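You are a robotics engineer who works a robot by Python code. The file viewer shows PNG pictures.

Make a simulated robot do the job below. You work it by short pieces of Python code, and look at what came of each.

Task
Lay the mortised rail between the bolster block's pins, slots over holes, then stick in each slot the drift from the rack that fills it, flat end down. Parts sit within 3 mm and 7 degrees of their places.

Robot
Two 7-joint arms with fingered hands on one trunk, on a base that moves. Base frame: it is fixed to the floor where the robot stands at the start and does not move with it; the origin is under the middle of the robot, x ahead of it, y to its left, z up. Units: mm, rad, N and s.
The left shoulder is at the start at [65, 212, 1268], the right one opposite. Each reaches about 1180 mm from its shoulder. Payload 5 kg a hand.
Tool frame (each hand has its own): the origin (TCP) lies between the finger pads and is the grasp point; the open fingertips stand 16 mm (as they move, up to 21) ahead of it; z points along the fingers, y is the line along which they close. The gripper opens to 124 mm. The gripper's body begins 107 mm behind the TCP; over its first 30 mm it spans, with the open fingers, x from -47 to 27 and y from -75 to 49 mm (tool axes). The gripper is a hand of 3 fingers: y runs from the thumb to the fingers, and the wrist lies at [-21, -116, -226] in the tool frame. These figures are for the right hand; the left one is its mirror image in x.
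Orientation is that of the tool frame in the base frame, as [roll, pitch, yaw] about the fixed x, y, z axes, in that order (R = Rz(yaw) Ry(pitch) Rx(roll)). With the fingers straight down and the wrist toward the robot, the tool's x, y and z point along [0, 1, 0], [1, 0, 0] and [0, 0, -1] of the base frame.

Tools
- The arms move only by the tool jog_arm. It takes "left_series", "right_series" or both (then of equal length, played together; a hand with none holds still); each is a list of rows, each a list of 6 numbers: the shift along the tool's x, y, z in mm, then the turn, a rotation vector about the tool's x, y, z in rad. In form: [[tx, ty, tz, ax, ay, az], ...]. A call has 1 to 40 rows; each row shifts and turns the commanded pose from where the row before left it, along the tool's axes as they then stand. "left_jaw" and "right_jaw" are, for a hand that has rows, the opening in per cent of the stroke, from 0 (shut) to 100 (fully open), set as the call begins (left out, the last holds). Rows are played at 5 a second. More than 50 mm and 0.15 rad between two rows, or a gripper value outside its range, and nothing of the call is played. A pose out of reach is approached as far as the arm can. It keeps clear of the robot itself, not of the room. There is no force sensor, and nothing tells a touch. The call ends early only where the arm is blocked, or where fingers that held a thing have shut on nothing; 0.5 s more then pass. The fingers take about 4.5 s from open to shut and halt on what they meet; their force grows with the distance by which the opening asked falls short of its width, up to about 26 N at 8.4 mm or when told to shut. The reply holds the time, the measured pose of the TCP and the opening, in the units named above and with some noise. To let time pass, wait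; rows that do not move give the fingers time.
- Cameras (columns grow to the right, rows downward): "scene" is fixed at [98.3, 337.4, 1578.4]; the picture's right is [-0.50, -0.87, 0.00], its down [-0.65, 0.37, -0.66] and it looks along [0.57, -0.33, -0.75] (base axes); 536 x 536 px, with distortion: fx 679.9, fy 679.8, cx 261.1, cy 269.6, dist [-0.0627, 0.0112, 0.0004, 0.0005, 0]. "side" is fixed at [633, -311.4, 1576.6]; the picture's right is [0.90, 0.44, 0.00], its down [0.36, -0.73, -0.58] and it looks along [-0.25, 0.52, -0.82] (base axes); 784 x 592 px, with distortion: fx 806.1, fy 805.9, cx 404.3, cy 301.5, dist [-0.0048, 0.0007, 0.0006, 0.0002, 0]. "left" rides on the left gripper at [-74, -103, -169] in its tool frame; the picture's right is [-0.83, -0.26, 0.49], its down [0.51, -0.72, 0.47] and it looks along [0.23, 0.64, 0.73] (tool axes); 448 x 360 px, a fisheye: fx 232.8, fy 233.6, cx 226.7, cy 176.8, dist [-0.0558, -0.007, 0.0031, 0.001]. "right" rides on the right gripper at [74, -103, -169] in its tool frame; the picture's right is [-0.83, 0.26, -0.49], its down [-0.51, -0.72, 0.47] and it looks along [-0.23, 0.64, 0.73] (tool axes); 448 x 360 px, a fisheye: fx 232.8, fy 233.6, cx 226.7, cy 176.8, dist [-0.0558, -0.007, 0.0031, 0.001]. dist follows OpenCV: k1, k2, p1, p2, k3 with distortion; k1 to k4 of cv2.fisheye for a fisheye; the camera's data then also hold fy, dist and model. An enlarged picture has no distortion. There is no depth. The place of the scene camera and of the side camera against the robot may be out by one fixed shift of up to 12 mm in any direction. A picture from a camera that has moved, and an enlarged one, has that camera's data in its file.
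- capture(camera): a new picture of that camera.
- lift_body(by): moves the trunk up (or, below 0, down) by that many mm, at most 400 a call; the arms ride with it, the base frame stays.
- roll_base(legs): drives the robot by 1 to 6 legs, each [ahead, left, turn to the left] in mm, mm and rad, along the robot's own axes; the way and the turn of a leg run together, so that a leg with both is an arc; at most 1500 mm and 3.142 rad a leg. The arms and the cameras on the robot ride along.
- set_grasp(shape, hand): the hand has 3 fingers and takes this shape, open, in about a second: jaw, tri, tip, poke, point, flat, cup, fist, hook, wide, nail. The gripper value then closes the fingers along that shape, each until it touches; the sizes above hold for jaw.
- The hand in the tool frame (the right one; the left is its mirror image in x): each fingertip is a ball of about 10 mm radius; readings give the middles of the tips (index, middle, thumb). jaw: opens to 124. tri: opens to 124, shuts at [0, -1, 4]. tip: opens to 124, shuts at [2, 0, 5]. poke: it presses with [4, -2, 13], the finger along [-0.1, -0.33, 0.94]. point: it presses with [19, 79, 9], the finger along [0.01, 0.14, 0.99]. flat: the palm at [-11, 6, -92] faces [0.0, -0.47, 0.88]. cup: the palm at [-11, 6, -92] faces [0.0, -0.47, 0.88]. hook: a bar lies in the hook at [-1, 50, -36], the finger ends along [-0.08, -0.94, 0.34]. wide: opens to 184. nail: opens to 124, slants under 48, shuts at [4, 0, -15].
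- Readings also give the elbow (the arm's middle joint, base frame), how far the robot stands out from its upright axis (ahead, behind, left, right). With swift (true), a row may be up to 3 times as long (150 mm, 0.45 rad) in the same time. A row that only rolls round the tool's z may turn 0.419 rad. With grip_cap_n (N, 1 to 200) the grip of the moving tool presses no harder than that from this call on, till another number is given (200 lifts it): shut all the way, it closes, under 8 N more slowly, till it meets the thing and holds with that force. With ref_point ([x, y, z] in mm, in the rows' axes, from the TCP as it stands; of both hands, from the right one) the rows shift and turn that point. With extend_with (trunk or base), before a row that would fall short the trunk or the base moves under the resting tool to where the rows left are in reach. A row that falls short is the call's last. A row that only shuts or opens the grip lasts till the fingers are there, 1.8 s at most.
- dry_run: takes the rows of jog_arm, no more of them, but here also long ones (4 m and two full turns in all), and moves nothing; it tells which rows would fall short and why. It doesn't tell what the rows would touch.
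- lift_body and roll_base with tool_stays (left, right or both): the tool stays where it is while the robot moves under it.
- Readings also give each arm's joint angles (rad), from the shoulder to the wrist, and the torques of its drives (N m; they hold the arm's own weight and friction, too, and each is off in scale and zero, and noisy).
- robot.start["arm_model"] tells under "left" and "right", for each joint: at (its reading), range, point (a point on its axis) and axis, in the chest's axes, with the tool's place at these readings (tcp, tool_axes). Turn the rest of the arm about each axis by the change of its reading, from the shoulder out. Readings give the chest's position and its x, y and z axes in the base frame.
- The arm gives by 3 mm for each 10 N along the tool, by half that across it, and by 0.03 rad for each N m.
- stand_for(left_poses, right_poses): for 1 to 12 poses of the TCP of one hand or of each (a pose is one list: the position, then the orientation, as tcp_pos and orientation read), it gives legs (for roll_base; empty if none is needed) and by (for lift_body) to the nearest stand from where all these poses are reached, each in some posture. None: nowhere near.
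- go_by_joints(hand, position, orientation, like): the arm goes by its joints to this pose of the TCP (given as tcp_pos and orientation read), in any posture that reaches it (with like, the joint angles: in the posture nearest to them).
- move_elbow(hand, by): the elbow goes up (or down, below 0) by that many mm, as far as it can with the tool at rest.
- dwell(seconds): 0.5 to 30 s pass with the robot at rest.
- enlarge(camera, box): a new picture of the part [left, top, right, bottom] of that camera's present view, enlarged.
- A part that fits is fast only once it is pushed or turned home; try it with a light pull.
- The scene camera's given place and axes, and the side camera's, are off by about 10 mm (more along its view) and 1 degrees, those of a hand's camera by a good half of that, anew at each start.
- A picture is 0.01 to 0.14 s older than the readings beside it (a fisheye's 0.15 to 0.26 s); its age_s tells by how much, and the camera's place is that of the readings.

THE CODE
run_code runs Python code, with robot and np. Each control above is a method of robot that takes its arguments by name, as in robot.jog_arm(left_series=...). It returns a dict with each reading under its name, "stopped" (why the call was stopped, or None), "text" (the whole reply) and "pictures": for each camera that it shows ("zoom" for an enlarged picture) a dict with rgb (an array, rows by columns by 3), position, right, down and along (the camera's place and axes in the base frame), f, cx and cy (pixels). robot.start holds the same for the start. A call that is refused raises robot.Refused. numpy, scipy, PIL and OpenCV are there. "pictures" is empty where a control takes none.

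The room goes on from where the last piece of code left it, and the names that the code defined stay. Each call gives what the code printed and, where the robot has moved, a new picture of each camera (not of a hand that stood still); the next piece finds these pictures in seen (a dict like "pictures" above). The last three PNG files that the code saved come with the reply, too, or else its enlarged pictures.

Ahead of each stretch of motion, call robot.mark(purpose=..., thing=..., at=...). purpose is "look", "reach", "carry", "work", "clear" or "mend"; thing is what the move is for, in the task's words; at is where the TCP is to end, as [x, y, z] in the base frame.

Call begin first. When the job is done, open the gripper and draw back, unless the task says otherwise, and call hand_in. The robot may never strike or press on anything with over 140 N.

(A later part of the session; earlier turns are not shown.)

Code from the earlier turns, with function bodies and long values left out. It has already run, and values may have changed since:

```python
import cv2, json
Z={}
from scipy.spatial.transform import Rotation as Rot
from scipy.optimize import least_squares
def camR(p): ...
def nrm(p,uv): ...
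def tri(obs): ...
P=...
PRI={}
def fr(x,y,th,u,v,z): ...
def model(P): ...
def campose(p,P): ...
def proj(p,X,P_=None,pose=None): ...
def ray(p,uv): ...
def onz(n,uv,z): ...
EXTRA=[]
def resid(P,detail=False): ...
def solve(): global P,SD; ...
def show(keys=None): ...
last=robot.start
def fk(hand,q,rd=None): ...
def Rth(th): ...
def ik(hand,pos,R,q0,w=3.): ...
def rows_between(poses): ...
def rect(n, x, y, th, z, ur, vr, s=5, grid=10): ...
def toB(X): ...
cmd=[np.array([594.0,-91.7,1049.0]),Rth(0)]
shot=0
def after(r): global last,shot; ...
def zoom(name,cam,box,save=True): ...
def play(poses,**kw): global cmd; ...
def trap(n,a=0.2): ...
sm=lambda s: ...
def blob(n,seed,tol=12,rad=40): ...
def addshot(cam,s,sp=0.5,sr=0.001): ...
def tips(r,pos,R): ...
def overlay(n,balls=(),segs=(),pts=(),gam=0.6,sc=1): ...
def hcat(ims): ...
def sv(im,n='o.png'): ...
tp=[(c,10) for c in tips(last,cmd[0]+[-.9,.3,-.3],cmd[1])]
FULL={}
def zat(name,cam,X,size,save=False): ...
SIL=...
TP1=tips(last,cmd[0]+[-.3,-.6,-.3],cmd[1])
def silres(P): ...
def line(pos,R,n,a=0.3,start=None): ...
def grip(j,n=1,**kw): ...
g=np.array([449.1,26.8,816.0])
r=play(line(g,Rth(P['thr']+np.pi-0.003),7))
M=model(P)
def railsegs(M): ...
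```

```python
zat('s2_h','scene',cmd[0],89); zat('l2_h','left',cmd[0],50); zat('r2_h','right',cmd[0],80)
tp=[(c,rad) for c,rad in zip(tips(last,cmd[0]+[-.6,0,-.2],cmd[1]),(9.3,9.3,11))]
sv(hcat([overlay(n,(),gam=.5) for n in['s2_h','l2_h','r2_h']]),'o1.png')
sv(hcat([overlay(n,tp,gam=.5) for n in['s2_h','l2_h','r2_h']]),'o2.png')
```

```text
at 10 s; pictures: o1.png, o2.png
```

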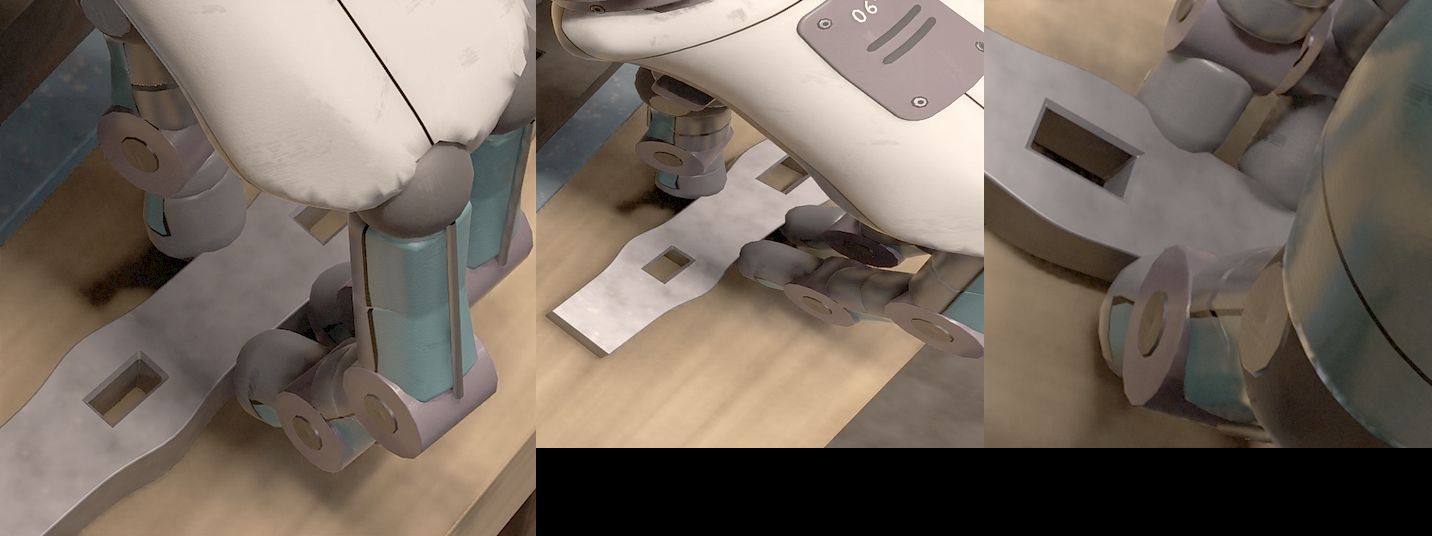

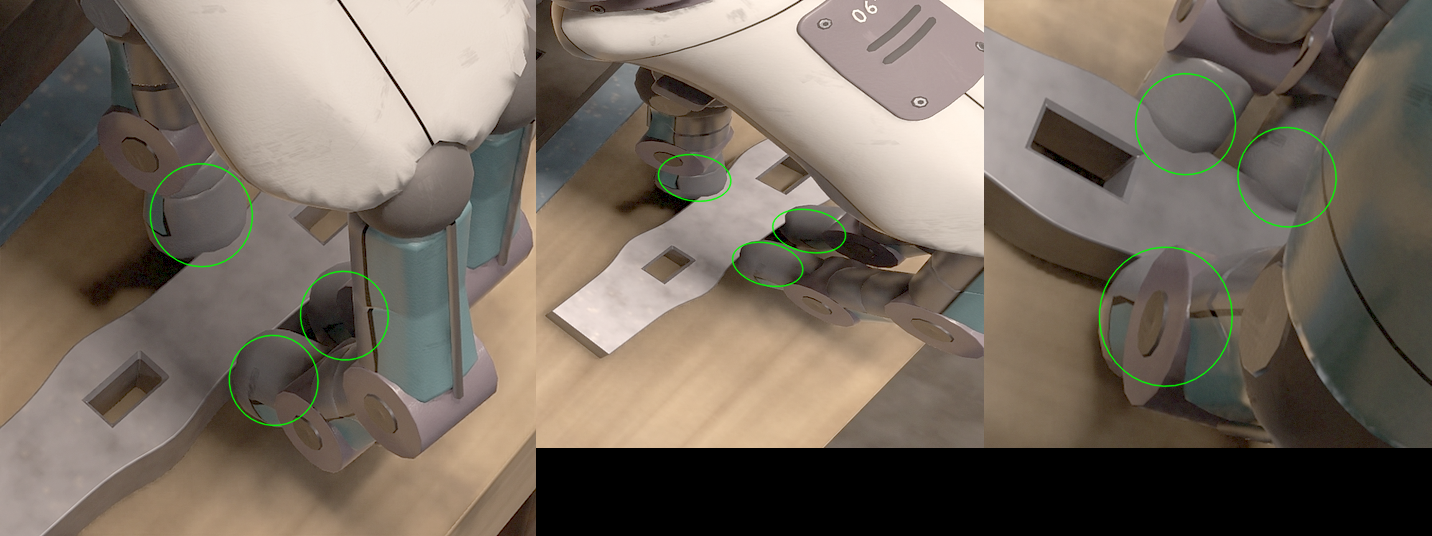

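```python
Bf=lambda u,v,z:fr(P['bx'],P['by'],P['th'],u,v,z)
# rail pose in the commanded tool frame
Rz=lambda t:Rot.from_euler('z',t).as_matrix()
railT=(cmd[1].T@(np.array([P['rx'],P['ry'],P['zr']])-cmd[0]),cmd[1].T@Rz(P['thr']))
RAIL={k:Rz(P['thr']).T@(v-np.array([P['rx'],P['ry'],P['zr']])) for k,v in M.items() if k[0] in 'rRs'}
def posed(L,pose): return {k:pose[0]+pose[1]@v for k,v in L.items()}
def held(T): return (cmd[0]+cmd[1]@T[0],cmd[1]@T[1])
robot.mark(purpose='carry',thing='mortised rail',at=Bf(0,-8,861.5).tolist())
r=play(line(cmd[0]+[0,0,72],cmd[1],8,0.45))
zat('s4','scene',cmd[0],170); zat('l4','left',cmd[0],90); zat('r4','right',cmd[0],210)
sv(hcat([overlay(n,segs=railsegs(posed(RAIL,held(railT)))) for n in['s4','l4','r4']]))
```

```text
shot 4 t 11.9 stopped None cmd [449.1  26.8 888. ] meas-cmd [ 0.6 -0.8  0.1] rot err mrad [5.   0.58 1.26]
 gap 17.0 [[7.4, 18.6, 4.8], [-15.6, 18.2, 5.0], [0.4, -19.6, 2.5]] q [1.695, 0.401, -1.567, 1.915, 1.89, -1.73, -1.815] tq [41.42, -2.06, 21.38, 4.47, 1.05, -1.1, -0.08] elbow [495.3, -368.2, 1132.0] chest [47.6, -0.5, 1276.4] left [515.1, 312.8, 1053.9]
at 12 s; pictures: scene, right, side, o.png
```

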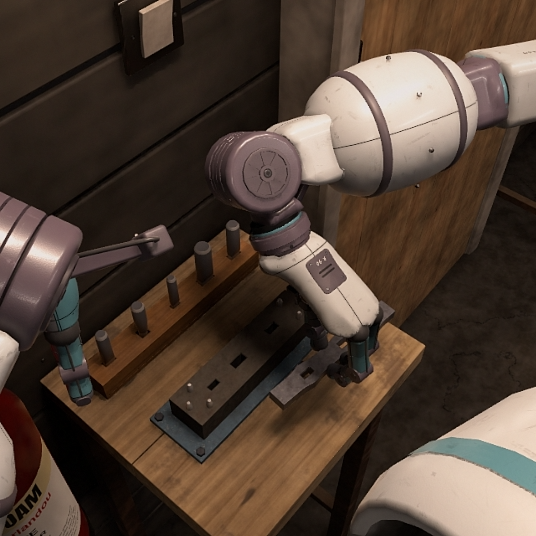

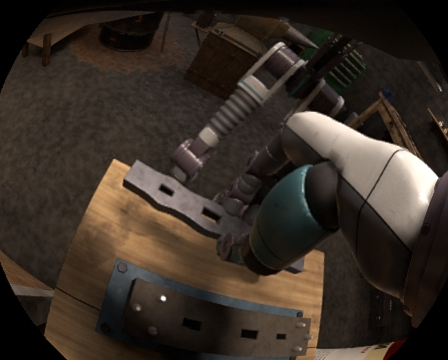

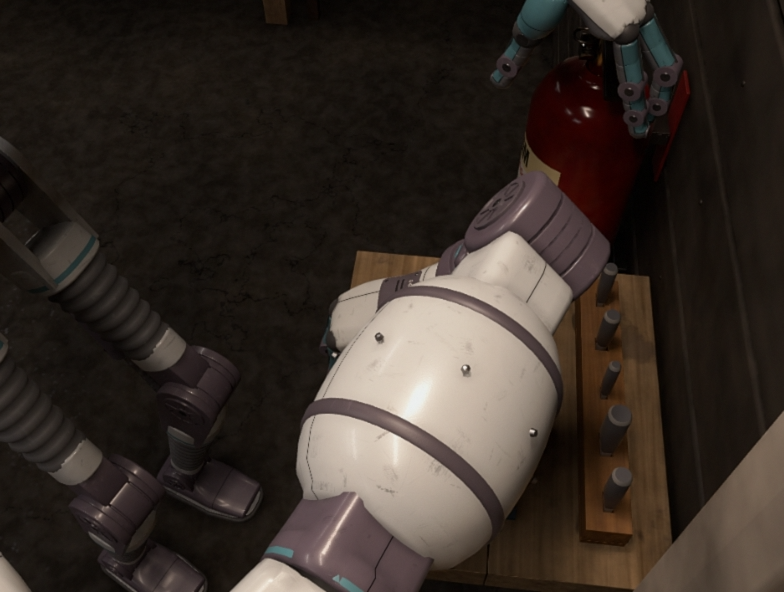

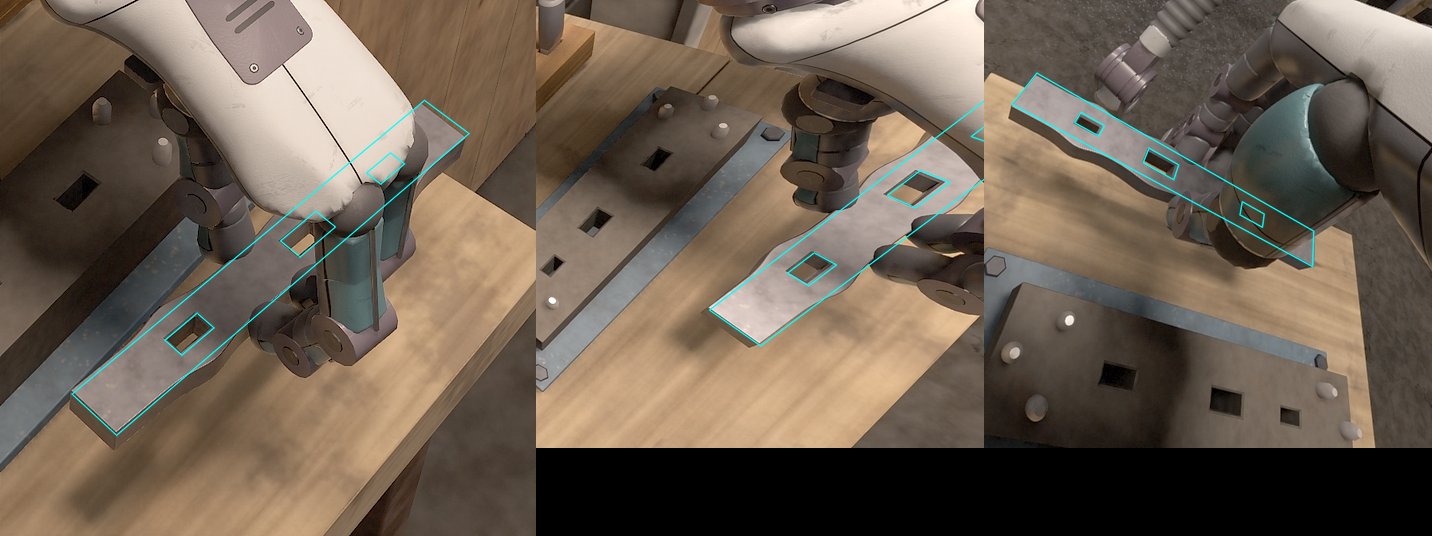

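```python
def tool_for(T,pos,R):
    Rt=R@T[1].T; return np.array(pos)-Rt@T[0],Rt
pt,Rt=tool_for(railT,Bf(0,0,P['zp']+10+13.8),Rz(P['th']+np.pi))
tha=np.arctan2(cmd[1][1,1],cmd[1][0,1])%(2*np.pi); thb=np.arctan2(Rt[1,1],Rt[0,1]); print(pt,tha,thb)
poses=[(cmd[0]+(pt-cmd[0])*s+[0,0,18*np.sin(np.pi*s)**.7 if s<.9999 else 0],Rth(tha+(thb-tha)*s)) for s in trap(27)]
d=robot.dry_run(right_series=rows_between([tuple(cmd)]+poses)); print(d['text'])
if 'every row is in reach' in d['text']:
    r=play(poses)
zat('s5','scene',cmd[0],190); zat('l5','left',cmd[0],120); zat('r5','right',cmd[0],210); zat('d5','side',cmd[0],300)
M=model(P); pins=[M[k] for k in M if k[0]=='p']
sv(hcat([overlay(n,segs=railsegs(posed(RAIL,held(railT))),pts=pins) for n in['s5','l5','r5']]))
sv(overlay('d5',segs=railsegs(posed(RAIL,held(railT))),pts=pins),'o2.png')
```

```text
[526.45  95.21 883.57] 3.374127930588148 0.34350662983782543
every row is in reach
right fingertips at the last pose, as now bent (base frame): [[541.0, 109.0, 878.0], [549.0, 87.0, 878.0], [508.0, 88.0, 881.0]]
shot 5 t 17.5 stopped None cmd [526.45  95.21 883.57] meas-cmd [-0.05  0.59 -0.57] rot err mrad [-1.28  6.54  1.7 ]
 gap 17.0 [[7.4, 18.6, 4.8], [-15.6, 18.2, 5.0], [0.4, -19.6, 2.5]] q [1.401, 0.473, -1.393, 2.239, 0.464, -1.606, 1.23] tq [37.23, -2.12, 20.03, 8.01, -2.41, 0.52, -0.03] elbow [432.6, -398.0, 1023.1] chest [47.1, -0.9, 1277.2] left [515.1, 312.9, 1053.6]
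at 18 s; pictures: scene, right, side, o.png, o2.png
```

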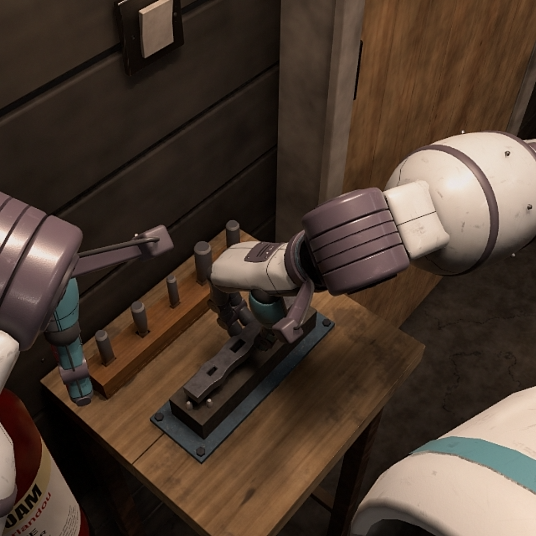

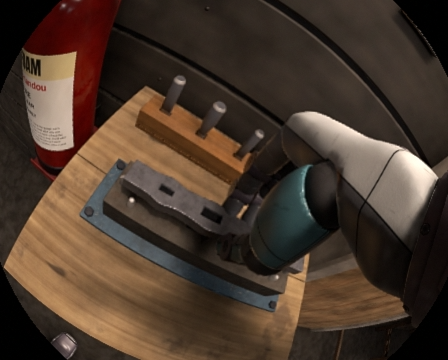

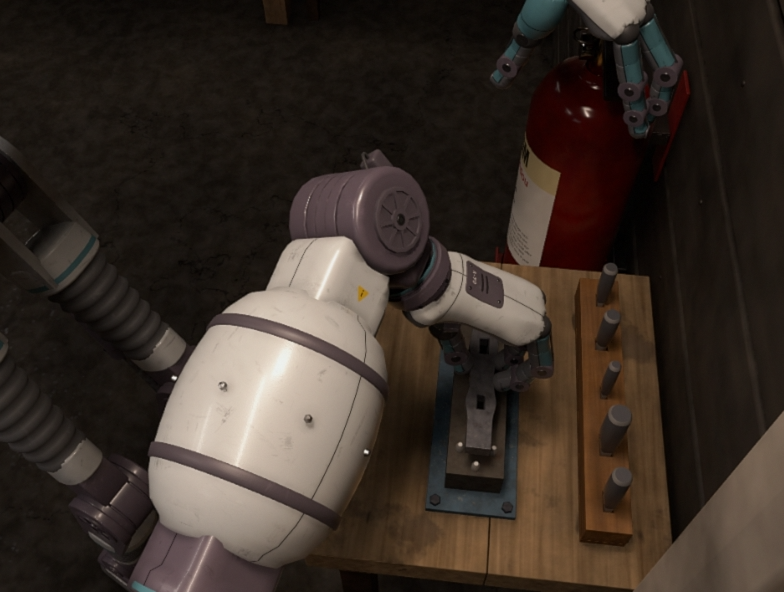

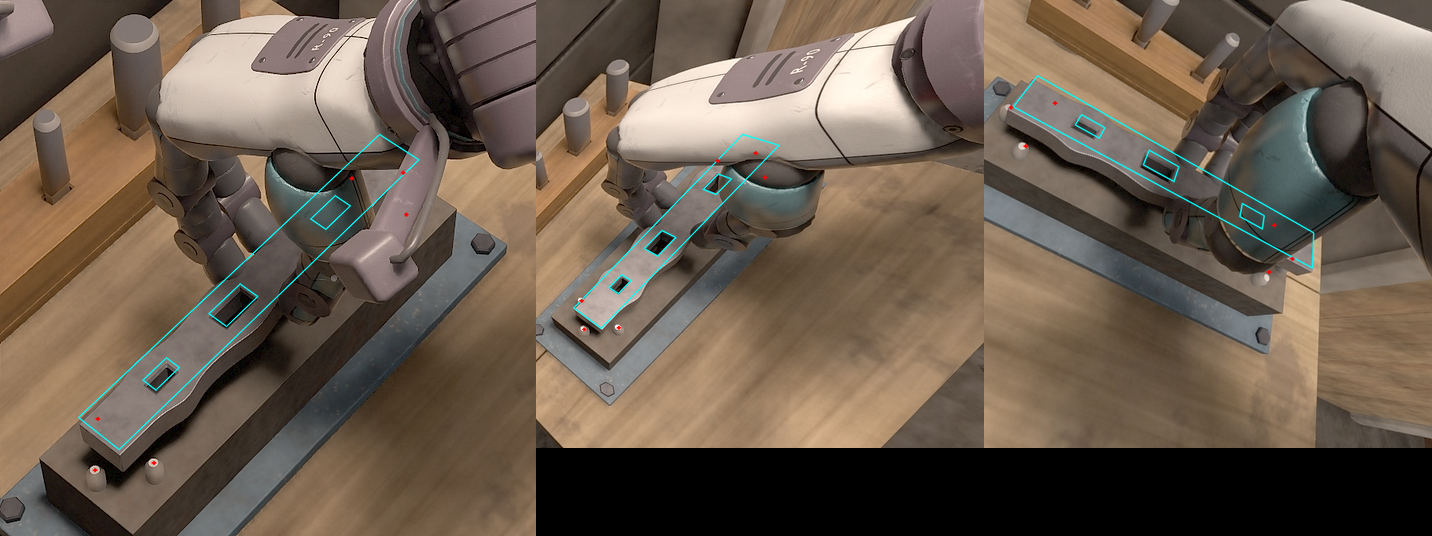

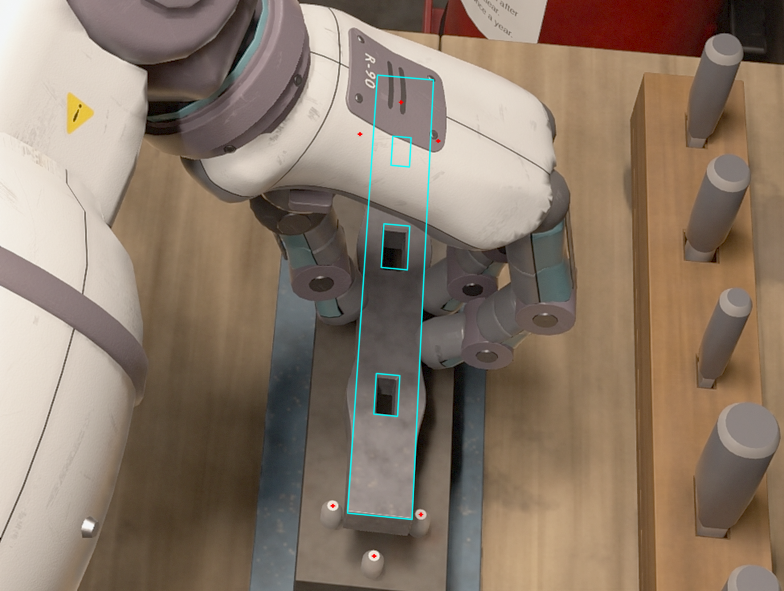

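```python
zat('s5a','scene',Bf(0,62,875),95); zat('l5a','left',Bf(0,62,875),74); zat('r5a','right',Bf(0,65,875),125); zat('r5b','right',Bf(-10,-100,865),74); zat('d5a','side',Bf(0,-45,875),200)
sv(hcat([overlay(n) for n in['s5a','l5a']]),'o1.png');sv(hcat([overlay(n) for n in['r5a','r5b']]),'o2.png');sv(overlay('d5a'),'o3.png')
H=posed(RAIL,held(railT))
for n in ['s5a','l5a','r5a','r5b','d5a']:
    h,w=Z[n]['rgb'].shape[:2]
    print(n,{k:proj(Z[n],v).round().tolist() for k,v in H.items() if (0<proj(Z[n],v)).all() and (proj(Z[n],v)<[w,h]).all()})
```

```text
s5a {'s1Ln': [281.0, 220.0], 's2Ln': [428.0, 72.0], 's1Lf': [307.0, 239.0], 's2Lf': [463.0, 97.0], 'rRn': [106.0, 339.0], 'RRn': [111.0, 373.0], 's1Rn': [234.0, 264.0], 's2Rn': [366.0, 131.0], 'rRf': [186.0, 403.0], 'RRf': [191.0, 436.0], 's1Rf': [260.0, 284.0], 's2Rf': [401.0, 157.0]}
l5a {'s1Ln': [184.0, 171.0], 's2Ln': [268.0, 78.0], 's1Lf': [203.0, 183.0], 's2Lf': [297.0, 93.0], 'rRn': [83.0, 241.0], 'RRn': [85.0, 250.0], 's1Rn': [157.0, 198.0], 's2Rn': [231.0, 116.0], 'rRf': [141.0, 284.0], 'RRf': [141.0, 293.0], 's1Rf': [177.0, 211.0], 's2Rf': [260.0, 131.0], 's3Rf': [382.0, 2.0]}
r5a {'s1Ln': [300.0, 211.0], 's2Ln': [444.0, 287.0], 's1Lf': [289.0, 231.0], 's2Lf': [434.0, 316.0], 'rRn': [169.0, 110.0], 'RRn': [160.0, 135.0], 's1Rn': [255.0, 186.0], 's2Rn': [386.0, 255.0], 'rRf': [122.0, 170.0], 'RRf': [115.0, 194.0], 's1Rf': [243.0, 206.0], 's2Rf': [375.0, 283.0]}
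r5b {'rLn': [245.0, 92.0], 'RLn': [204.0, 103.0], 's3Ln': [112.0, 46.0], 'rLf': [242.0, 186.0], 'RLf': [199.0, 194.0], 's3Lf': [107.0, 81.0], 's3Rn': [53.0, 13.0], 's3Rf': [47.0, 48.0]}
d5a {'rLn': [429.0, 487.0], 'RLn': [424.0, 511.0], 's2Ln': [422.0, 111.0], 's3Ln': [408.0, 332.0], 'rLf': [332.0, 477.0], 'RLf': [329.0, 502.0], 's2Lf': [383.0, 108.0], 's3Lf': [372.0, 328.0], 's2Rn': [426.0, 45.0], 's3Rn': [411.0, 270.0], 's2Rf': [387.0, 42.0], 's3Rf': [376.0, 267.0]}
at 18 s; pictures: o1.png, o2.png, o3.png
```

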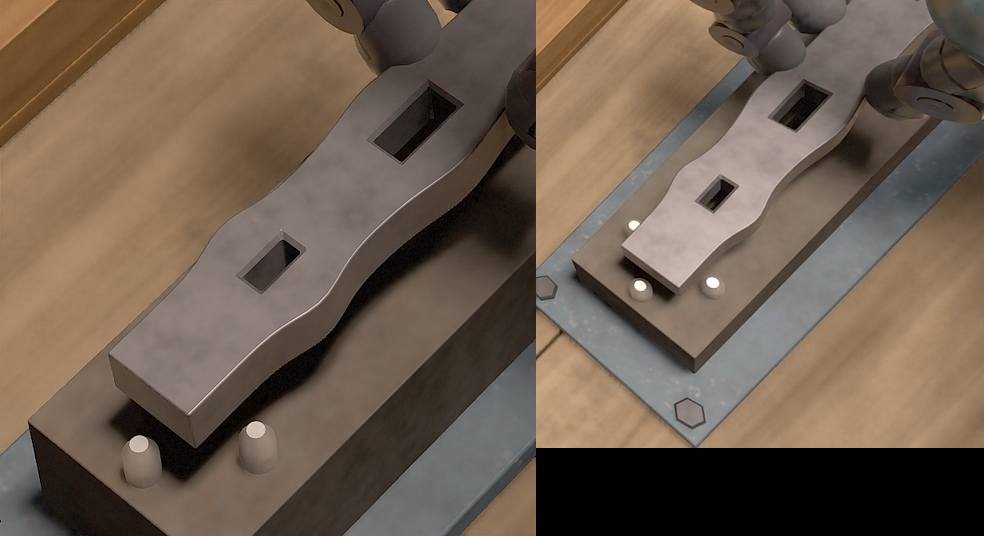

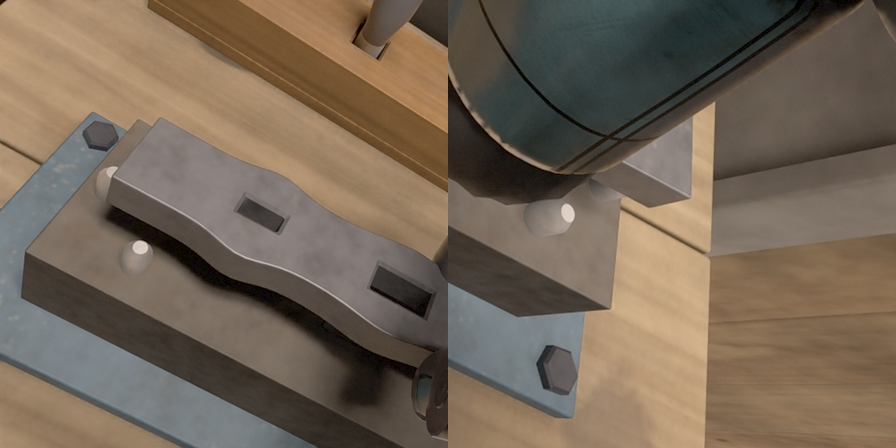

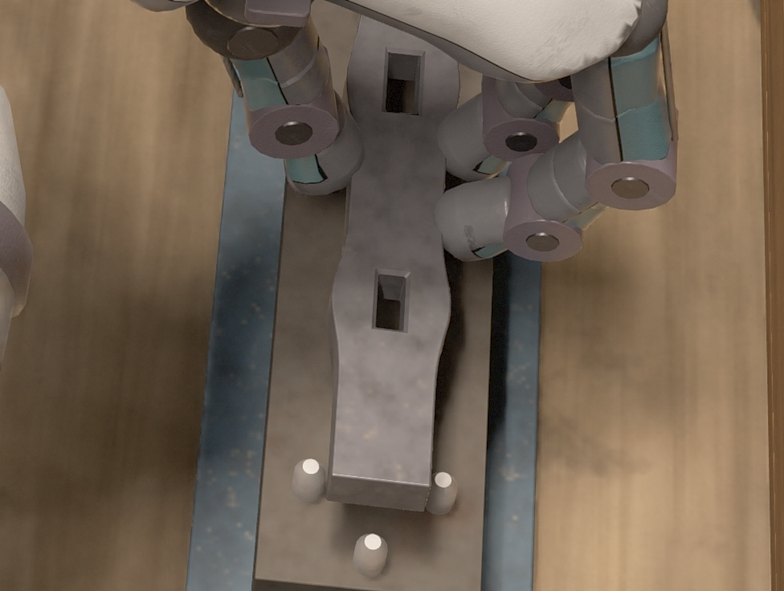

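```python
def fitobj(L,pose0,obs,fixed,sig=(5,.1),verbose=True):
    # object pose + small per-camera corrections held by fixed landmarks
    M=model(P); cams=sorted({Z[n]['cam'] for n in list(obs)+list(fixed)})
    base={n:campose(Z[n],P) for n in list(obs)+list(fixed)}
    sg=np.concatenate([[sig[0]]*3,[sig[1]]*3]+[{'right':[.8]*3+[.005]*3,'left':[.4]*3+[.001]*3}.get(c,[.1]*3+[.0002]*3) for c in cams])
    def f(x,det=False):
        pose=(pose0[0]+x[:3],Rot.from_rotvec(x[3:6]).as_matrix()@pose0[1]); H=posed(L,pose); out=[];D={}
        for src,MM in((obs,H),(fixed,M)):
            for n,o in src.items():
                j=6+6*cams.index(Z[n]['cam']); cp=(base[n][0]+x[j:j+3],base[n][1]@Rot.from_rotvec(x[j+3:j+6]).as_matrix())
                e=proj(Z[n],np.array([MM[k] for k in o]),pose=cp)-np.array(list(o.values())); out.append(e.ravel()); D.setdefault(n,{}).update({k:v for k,v in zip(o,e.round(1).tolist()) if np.abs(v).max()>1.5})
        if det: return pose,D
        return np.r_[np.concatenate(out),x/sg]
    s=least_squares(f,np.zeros(len(sg)),x_scale=sg,loss='soft_l1',f_scale=2)
    pose,D=f(s.x,True)
    if verbose: print('rms',np.sqrt((s.fun**2).mean()).round(2),'sd',np.sqrt(np.diag(np.linalg.inv(s.jac.T@s.jac)))[:6]*[1,1,1,1e3,1e3,1e3],D)
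    return pose
obs={'s5a':dict(rRn=(109,353),rRf=(189,416),RRf=(194,449),RRn=(115,386),s1Ln=(282,229),s1Lf=(307,249),s1Rn=(235,275),s1Rf=(261,294),s2Ln=(428,78),s2Lf=(464,104),s2Rn=(367,138),s2Rf=(402,164)),
'l5a':dict(rRn=(85,244),rRf=(143,287),s1Ln=(185,173),s1Lf=(204,186),s1Rn=(158,201),s1Rf=(178,213),s2Ln=(268,79),s2Lf=(297,94),s2Rn=(231,117),s2Rf=(260,132)),
'r5a':dict(rRn=(161,117),rRf=(113,177),RRf=(107,201),s1Ln=(292,217),s1Lf=(280,237),s1Rn=(246,192),s1Rf=(234,212),s2Rn=(378,260),s2Rf=(367,288),s2Lf=(426,321)),
'r5b':dict(rLf=(243,196),RLf=(200,206)),
'd5a':dict(rLn=(429,485),RLn=(425,510),rLf=(332,475),RLf=(329,500),s3Ln=(407,333),s3Lf=(372,329),s3Rn=(411,272),s3Rf=(375,268),s2Ln=(422,115),s2Lf=(382,112),s2Rn=(425,50),s2Rf=(385,47))}
fx={'s5a':dict(pLe=blob('s5a',(139,443),22)[0],pLn=blob('s5a',(255,430),22)[0]),
'l5a':dict(pLe=blob('l5a',(103,286),25)[0],pLn=blob('l5a',(176,283),25)[0],bLf=(36,261),bLn=(158,361)),
'r5a':dict(pLn=blob('r5a',(140,247),22)[0],bLf=(138,120),bLn=(25,253),BLn=(22,297),qLf=(93,112)),
'r5b':dict(pRn=blob('r5b',(119,213),22)[0],bRn=(163,308),BRn=(71,316),qRn=(126,417)),
'd5a':dict(pRe=blob('d5a',(373,541),22)[0],pRn=blob('d5a',(311,466),22)[0],pRf=blob('d5a',(443,480),22)[0])}
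rp=fitobj(RAIL,held(railT),obs,fx)
Rb=Rz(P['th'])
print('centre in block frame',toB(rp[0]),'rot err (block axes, mrad)',1e3*Rb.T@Rot.from_matrix(rp[1]@Rz(P['th']+np.pi).T).as_rotvec())
for k,v in posed(RAIL,rp).items():
    if k[0]=='R': print(k,toB(v))
```

```text
rms 1.05 sd [0.1  0.09 0.18 2.73 7.22 1.04] {'s5a': {}, 'l5a': {'pLe': [1.6, 0.0], 'pLn': [1.6, -0.2], 'bLf': [0.1, -3.0], 'bLn': [2.2, -3.3]}, 'r5a': {'rRn': [0.7, 1.6], 'bLn': [0.3, -2.0], 'BLn': [-1.6, 1.7]}, 'r5b': {'rLf': [-0.3, 2.1], 'pRn': [1.7, -2.0], 'BRn': [-1.9, -0.4]}, 'd5a': {'rLn': [1.6, -0.3]}}
centre in block frame [ -0.1    0.11 880.19] rot err (block axes, mrad) [-25.57   5.15   3.87]
RLn [ 11.82 -99.56 868.81]
RLf [-11.39 -99.65 868.93]
RRn [ 11.04  99.16 863.73]
RRf [-12.17  99.07 863.85]
at 18 s; pictures: none, as the robot has not moved
```

```python
railT=(cmd[1].T@(rp[0]-cmd[0]),cmd[1].T@rp[1])
Rgoal=Rot.from_rotvec(Rb@[0,0.003,0]).as_matrix()@Rz(P['th']+np.pi)
pa,Ra=tool_for(railT,Bf(0,0,874.5),Rgoal); pb,_=tool_for(railT,Bf(0,0,858.4),Rgoal)
poses=line(pa,Ra,3,0.1)+line(pb,Ra,7,0.15,start=(pa,Ra))
robot.mark(purpose='carry',thing='mortised rail',at=pb.tolist())
r=play(poses)
home=(Bf(0,0,P['zb']+13.8),Rz(P['th']+np.pi))
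zat('s6a','scene',Bf(0,62,860),95); zat('r6a','right',Bf(0,65,860),125); zat('d6a','side',Bf(0,-45,860),200)
sv(hcat([overlay(n,segs=railsegs(posed(RAIL,home))) for n in['s6a','r6a','d6a']]))
```

```text
shot 6 t 19.7 stopped None cmd [526.58  95.05 861.58] meas-cmd [ 1.32 -0.85  1.22] rot err mrad [-1.02  1.15 -2.38]
 gap 17.0 [[9.2, 18.1, 5.2], [-15.6, 18.2, 5.0], [0.4, -20.4, 2.9]] q [1.372, 0.492, -1.407, 2.227, 0.428, -1.553, 1.244] tq [34.96, -2.34, 18.18, 7.62, -2.14, 0.65, 0.02] elbow [417.9, -406.8, 1016.0] chest [47.0, -0.9, 1277.1] left [515.0, 312.8, 1053.7]
at 20 s; pictures: scene, right, side, o.png
```

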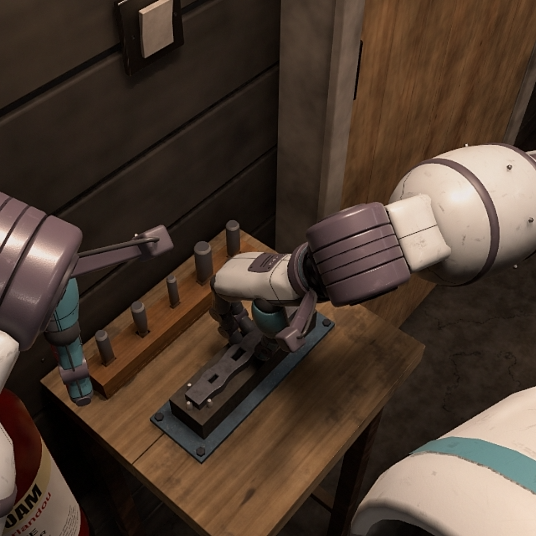

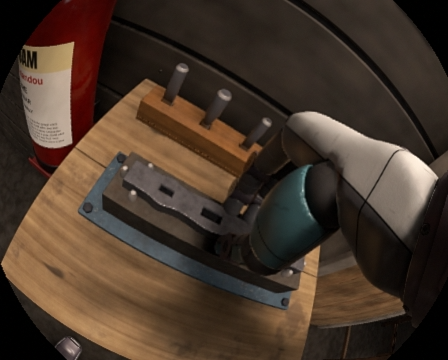

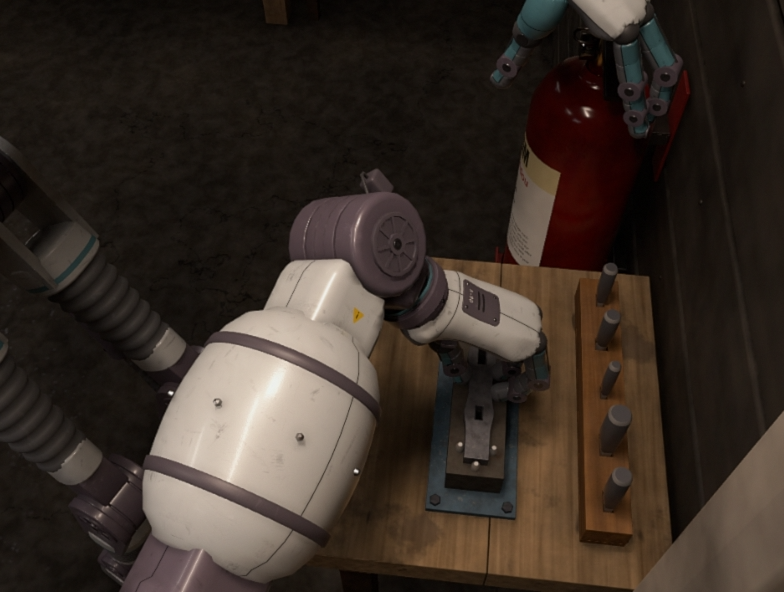

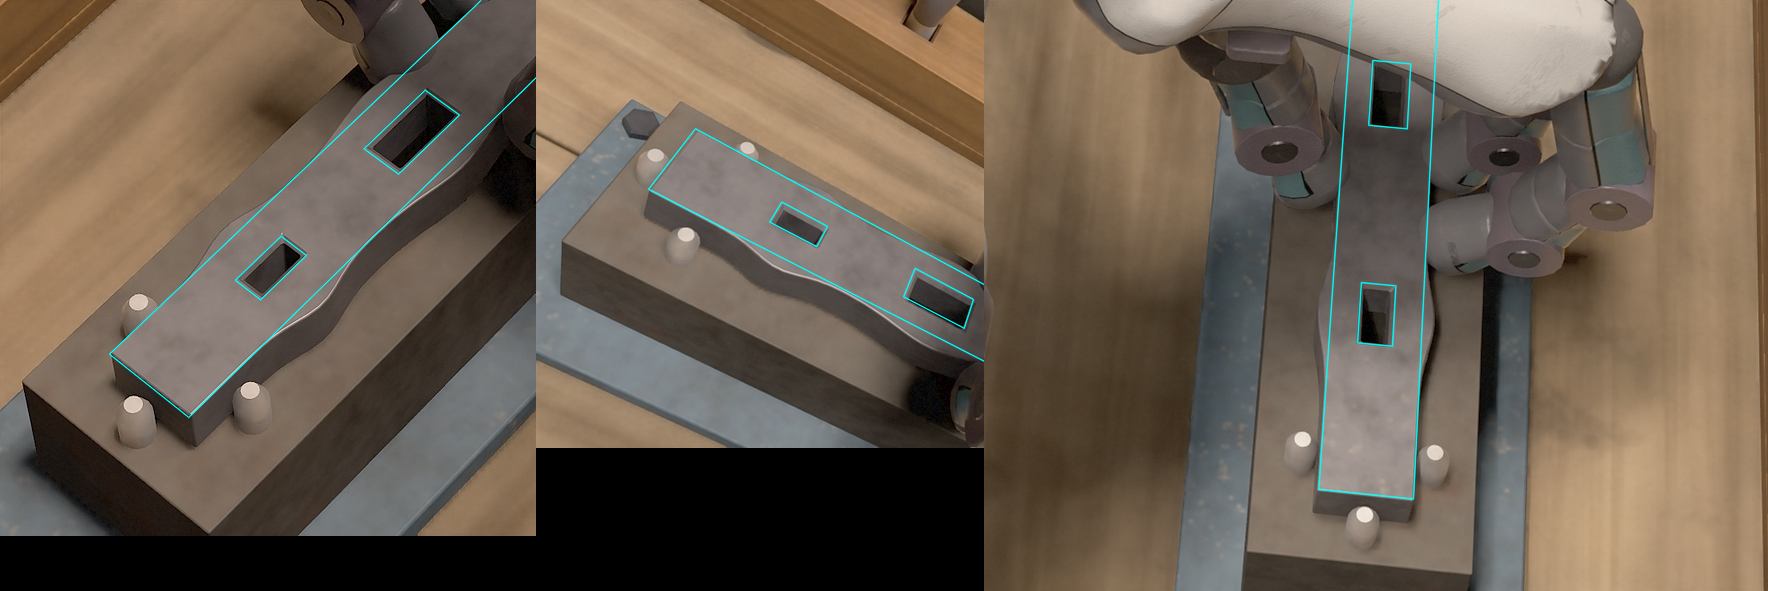

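```python
M=model(P)
ims=[];ims2=[];ims3=[]
for i in '12345':
    X=M['d'+i].copy(); X[2]=862
    zat('dd'+i,'side',X,131); zat('ss'+i,'scene',X,89)
    ims.append(overlay('dd'+i)[60:530,260:540]); 
    if i in '123': zat('rr'+i,'right',X,74); ims3.append(overlay('rr'+i))
    print(i,toB(M['d'+i]))
sv(hcat(ims),'o1.png'); sv(hcat(ims3),'o2.png')
row=[];row2=[]
for i,n in zip('12345',['s_d12','s_d12','s_d345','s_d345','s_d345']):
    X=M['d'+i]
    row.append(rect(n,X[0],X[1],P['th'],P['zk'],(-12,12),(-15,15),s=10,grid=5))
    row2.append(rect('dd'+i,X[0],X[1],P['th'],P['zk'],(-12,12),(-15,15),s=10,grid=5))
row3=[rect('s6a',*Bf(0,v,0)[:2],P['th'],P['zb']+13.8,(-12,12),(-15,15),s=10,grid=5) for v in (61.8,15.8)]+[rect('d6a',*Bf(0,v,0)[:2],P['th'],P['zb']+13.8,(-12,12),(-15,15),s=10,grid=5) for v in (15.8,-49.9)]+[rect('s_rail',*fr(P['rx'],P['ry'],P['thr'],0,P['s3'],0)[:2],P['thr'],P['zr'],(-12,12),(-15,15),s=10,grid=5)]
sv(np.vstack([hcat(row),hcat(row2),hcat(row3)]),'o3.png')
```

```text
1 [129.1  119.17 895.9 ]
2 [129.63  59.23 893.16]
3 [129.46  -0.4  893.29]
4 [129.04 -59.62 903.85]
5 [ 129.18 -119.73  899.46]
at 20 s; pictures: o1.png, o2.png, o3.png
```

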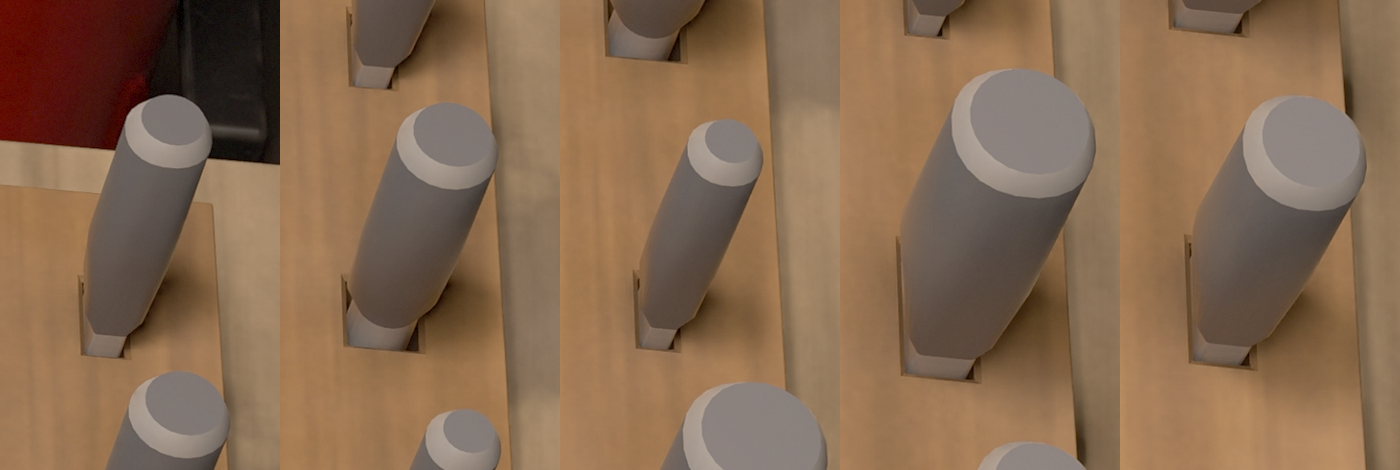

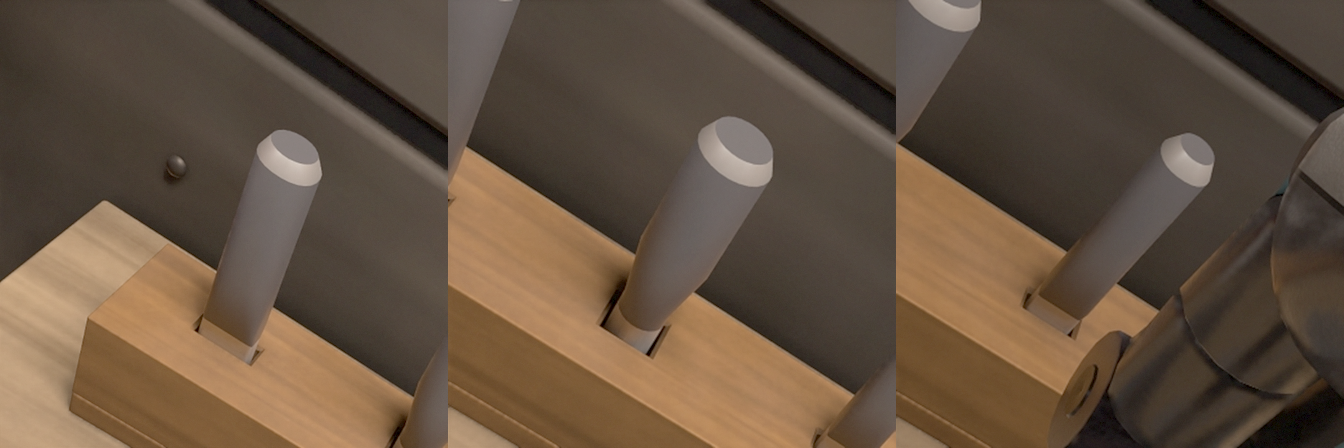

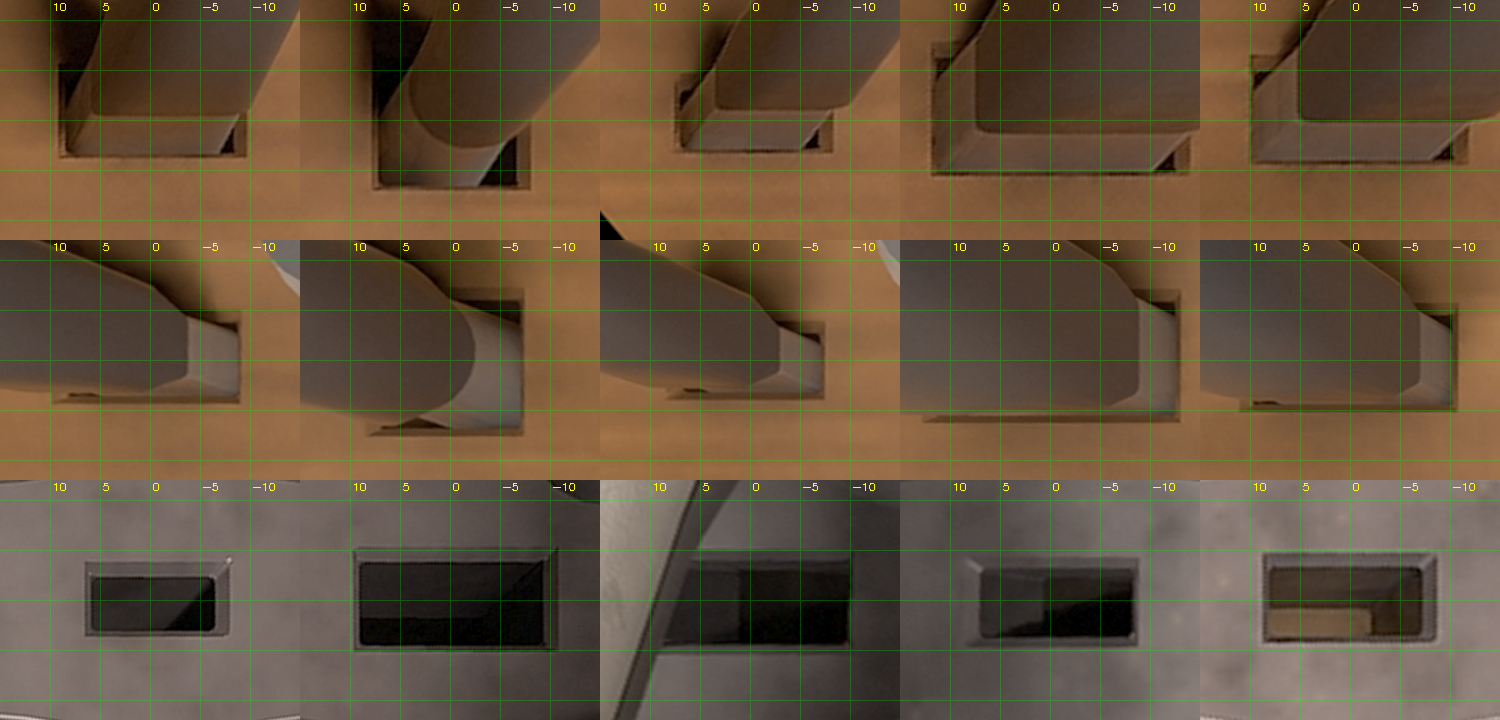

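```python
X,e=tri([('d_d123',(596,70)),('rr1',(176,166)),('r_rack',(114,138))]); print('wall screw',toB(X),e)
zat('d6k','side',Bf(50,-10,890),170); zat('s6k','scene',Bf(45,-5,900),100); zat('l6k','left',Bf(45,-5,900),74)
segs=[[cmd[0]+cmd[1]@np.array([x,y,z]) for z in(10,-90)] for x in(8,-16) for y in (60,70)]
sv(overlay('d6k'),'o1.png'); sv(hcat([overlay(n) for n in['s6k','l6k']]),'o2.png')
zoom('r6w','right',[60,0,300,150]);
```

```text
wall screw [203.28 168.15 823.09] [1.0, 1.1, 0.2]
at 20 s; pictures: o1.png, o2.png, r6w.png
```

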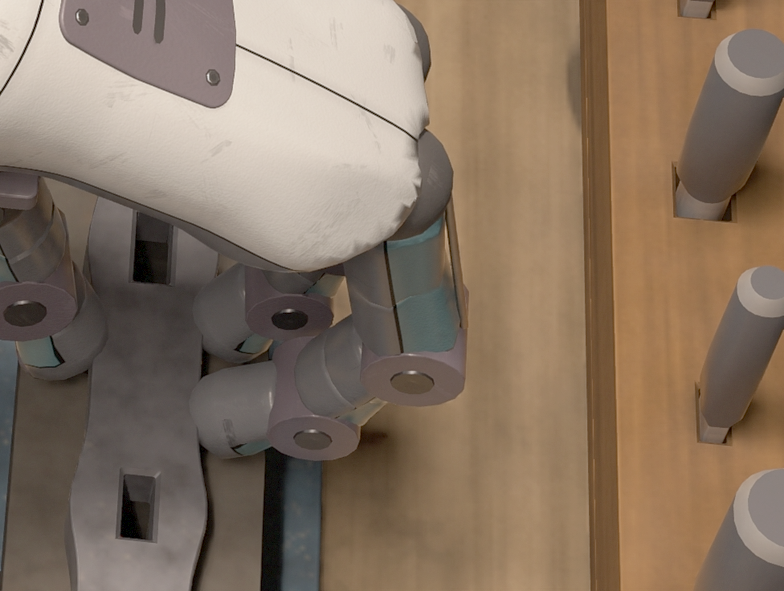

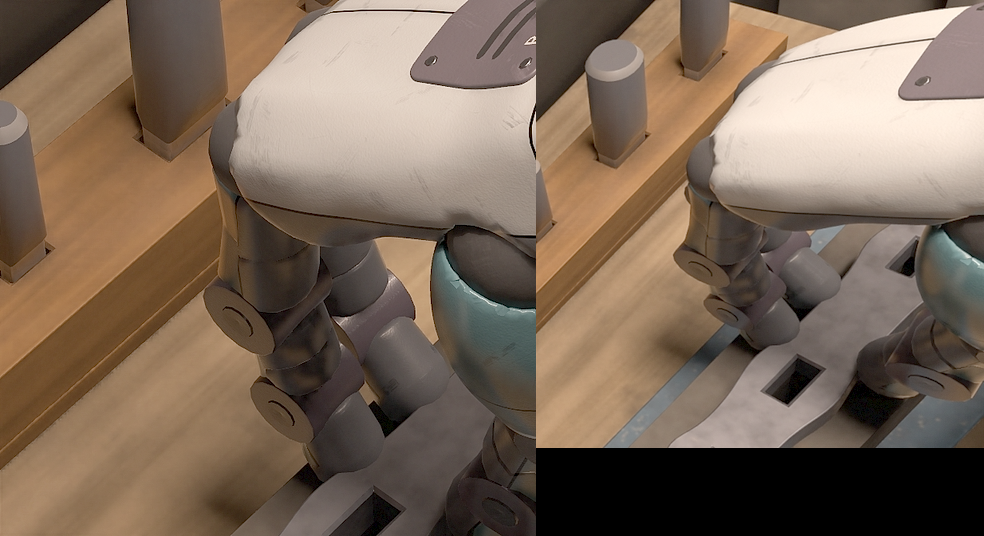

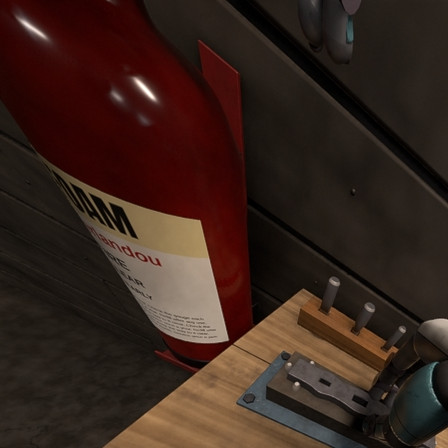

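```python
toT=lambda X:cmd[1].T@(X-cmd[0])
for nm,o in [('iPIP',[('s6k',(238,320)),('l6k',(166,267))]),('iDIP',[('s6k',(281,413)),('l6k',(190,313))])]:
    X,e=tri(o); print(nm,toT(X),e)
def onplane(n,uv,p0,nv):
    o,d=ray(Z[n],uv); return o+d*((p0-o)@nv)/(d@nv)
for uv,xs in [((412,382),(-28,-33,-37)),((465,378),(-28,-33,-37)),((468,290),(-2,-8)),((453,175),(-15,-25)),((312,439),(-28,-32)),((290,319),(-2,2))]:
    print(uv,[toT(onplane('d6k',uv,cmd[0]+cmd[1]@[x,0,0],cmd[1][:,0])).round(1) for x in xs])
def wallrect(p,u):
    vs=np.arange(300,-300,-1.); zs=np.arange(1200,780,-1.); V,Zz=np.meshgrid(vs,zs)
    X=Bf(np.full_like(V,u),V,Zz).transpose(1,2,0)
    uv=proj(p,X.reshape(-1,3)).reshape(*V.shape,2).astype(np.float32)
    im=cv2.remap(p['rgb'],uv[...,0],uv[...,1],cv2.INTER_CUBIC); return np.clip(255*(im/110.)**.7,0,255).astype(np.uint8)
sv(np.vstack([hcat([wallrect(Z['scene0'],205),wallrect(FULL['side'],205)]),hcat([wallrect(Z['right0'],205),wallrect(Z['left0'],205)])]))
```

```text
iPIP [ 20.21  39.45 -38.68] [0.6, 0.6]
iDIP [16.13 31.07 -5.84] [0.3, 0.3]
(412, 382) [array([-28. ,  53.2, -39.7]), array([-33. ,  52.1, -48.8]), array([-37. ,  51.2, -56.1])]
(465, 378) [array([-28. ,  63.6, -43.6]), array([-33. ,  62.4, -52.7]), array([-37. ,  61.4, -59.9])]
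(468, 290) [array([ -2. ,  65.2, -35. ]), array([ -8. ,  63.7, -45.3])]
(453, 175) [array([ -15. ,   52.7, -101.2]), array([ -25. ,   50.6, -117.3])]
(312, 439) [array([-28. ,  35.8, -10.1]), array([-32. ,  35.1, -17.7])]
(290, 319) [array([ -2. ,  29.5, -15.2]), array([ 2. , 30.1, -8.1])]
at 20 s; pictures: o.png
```

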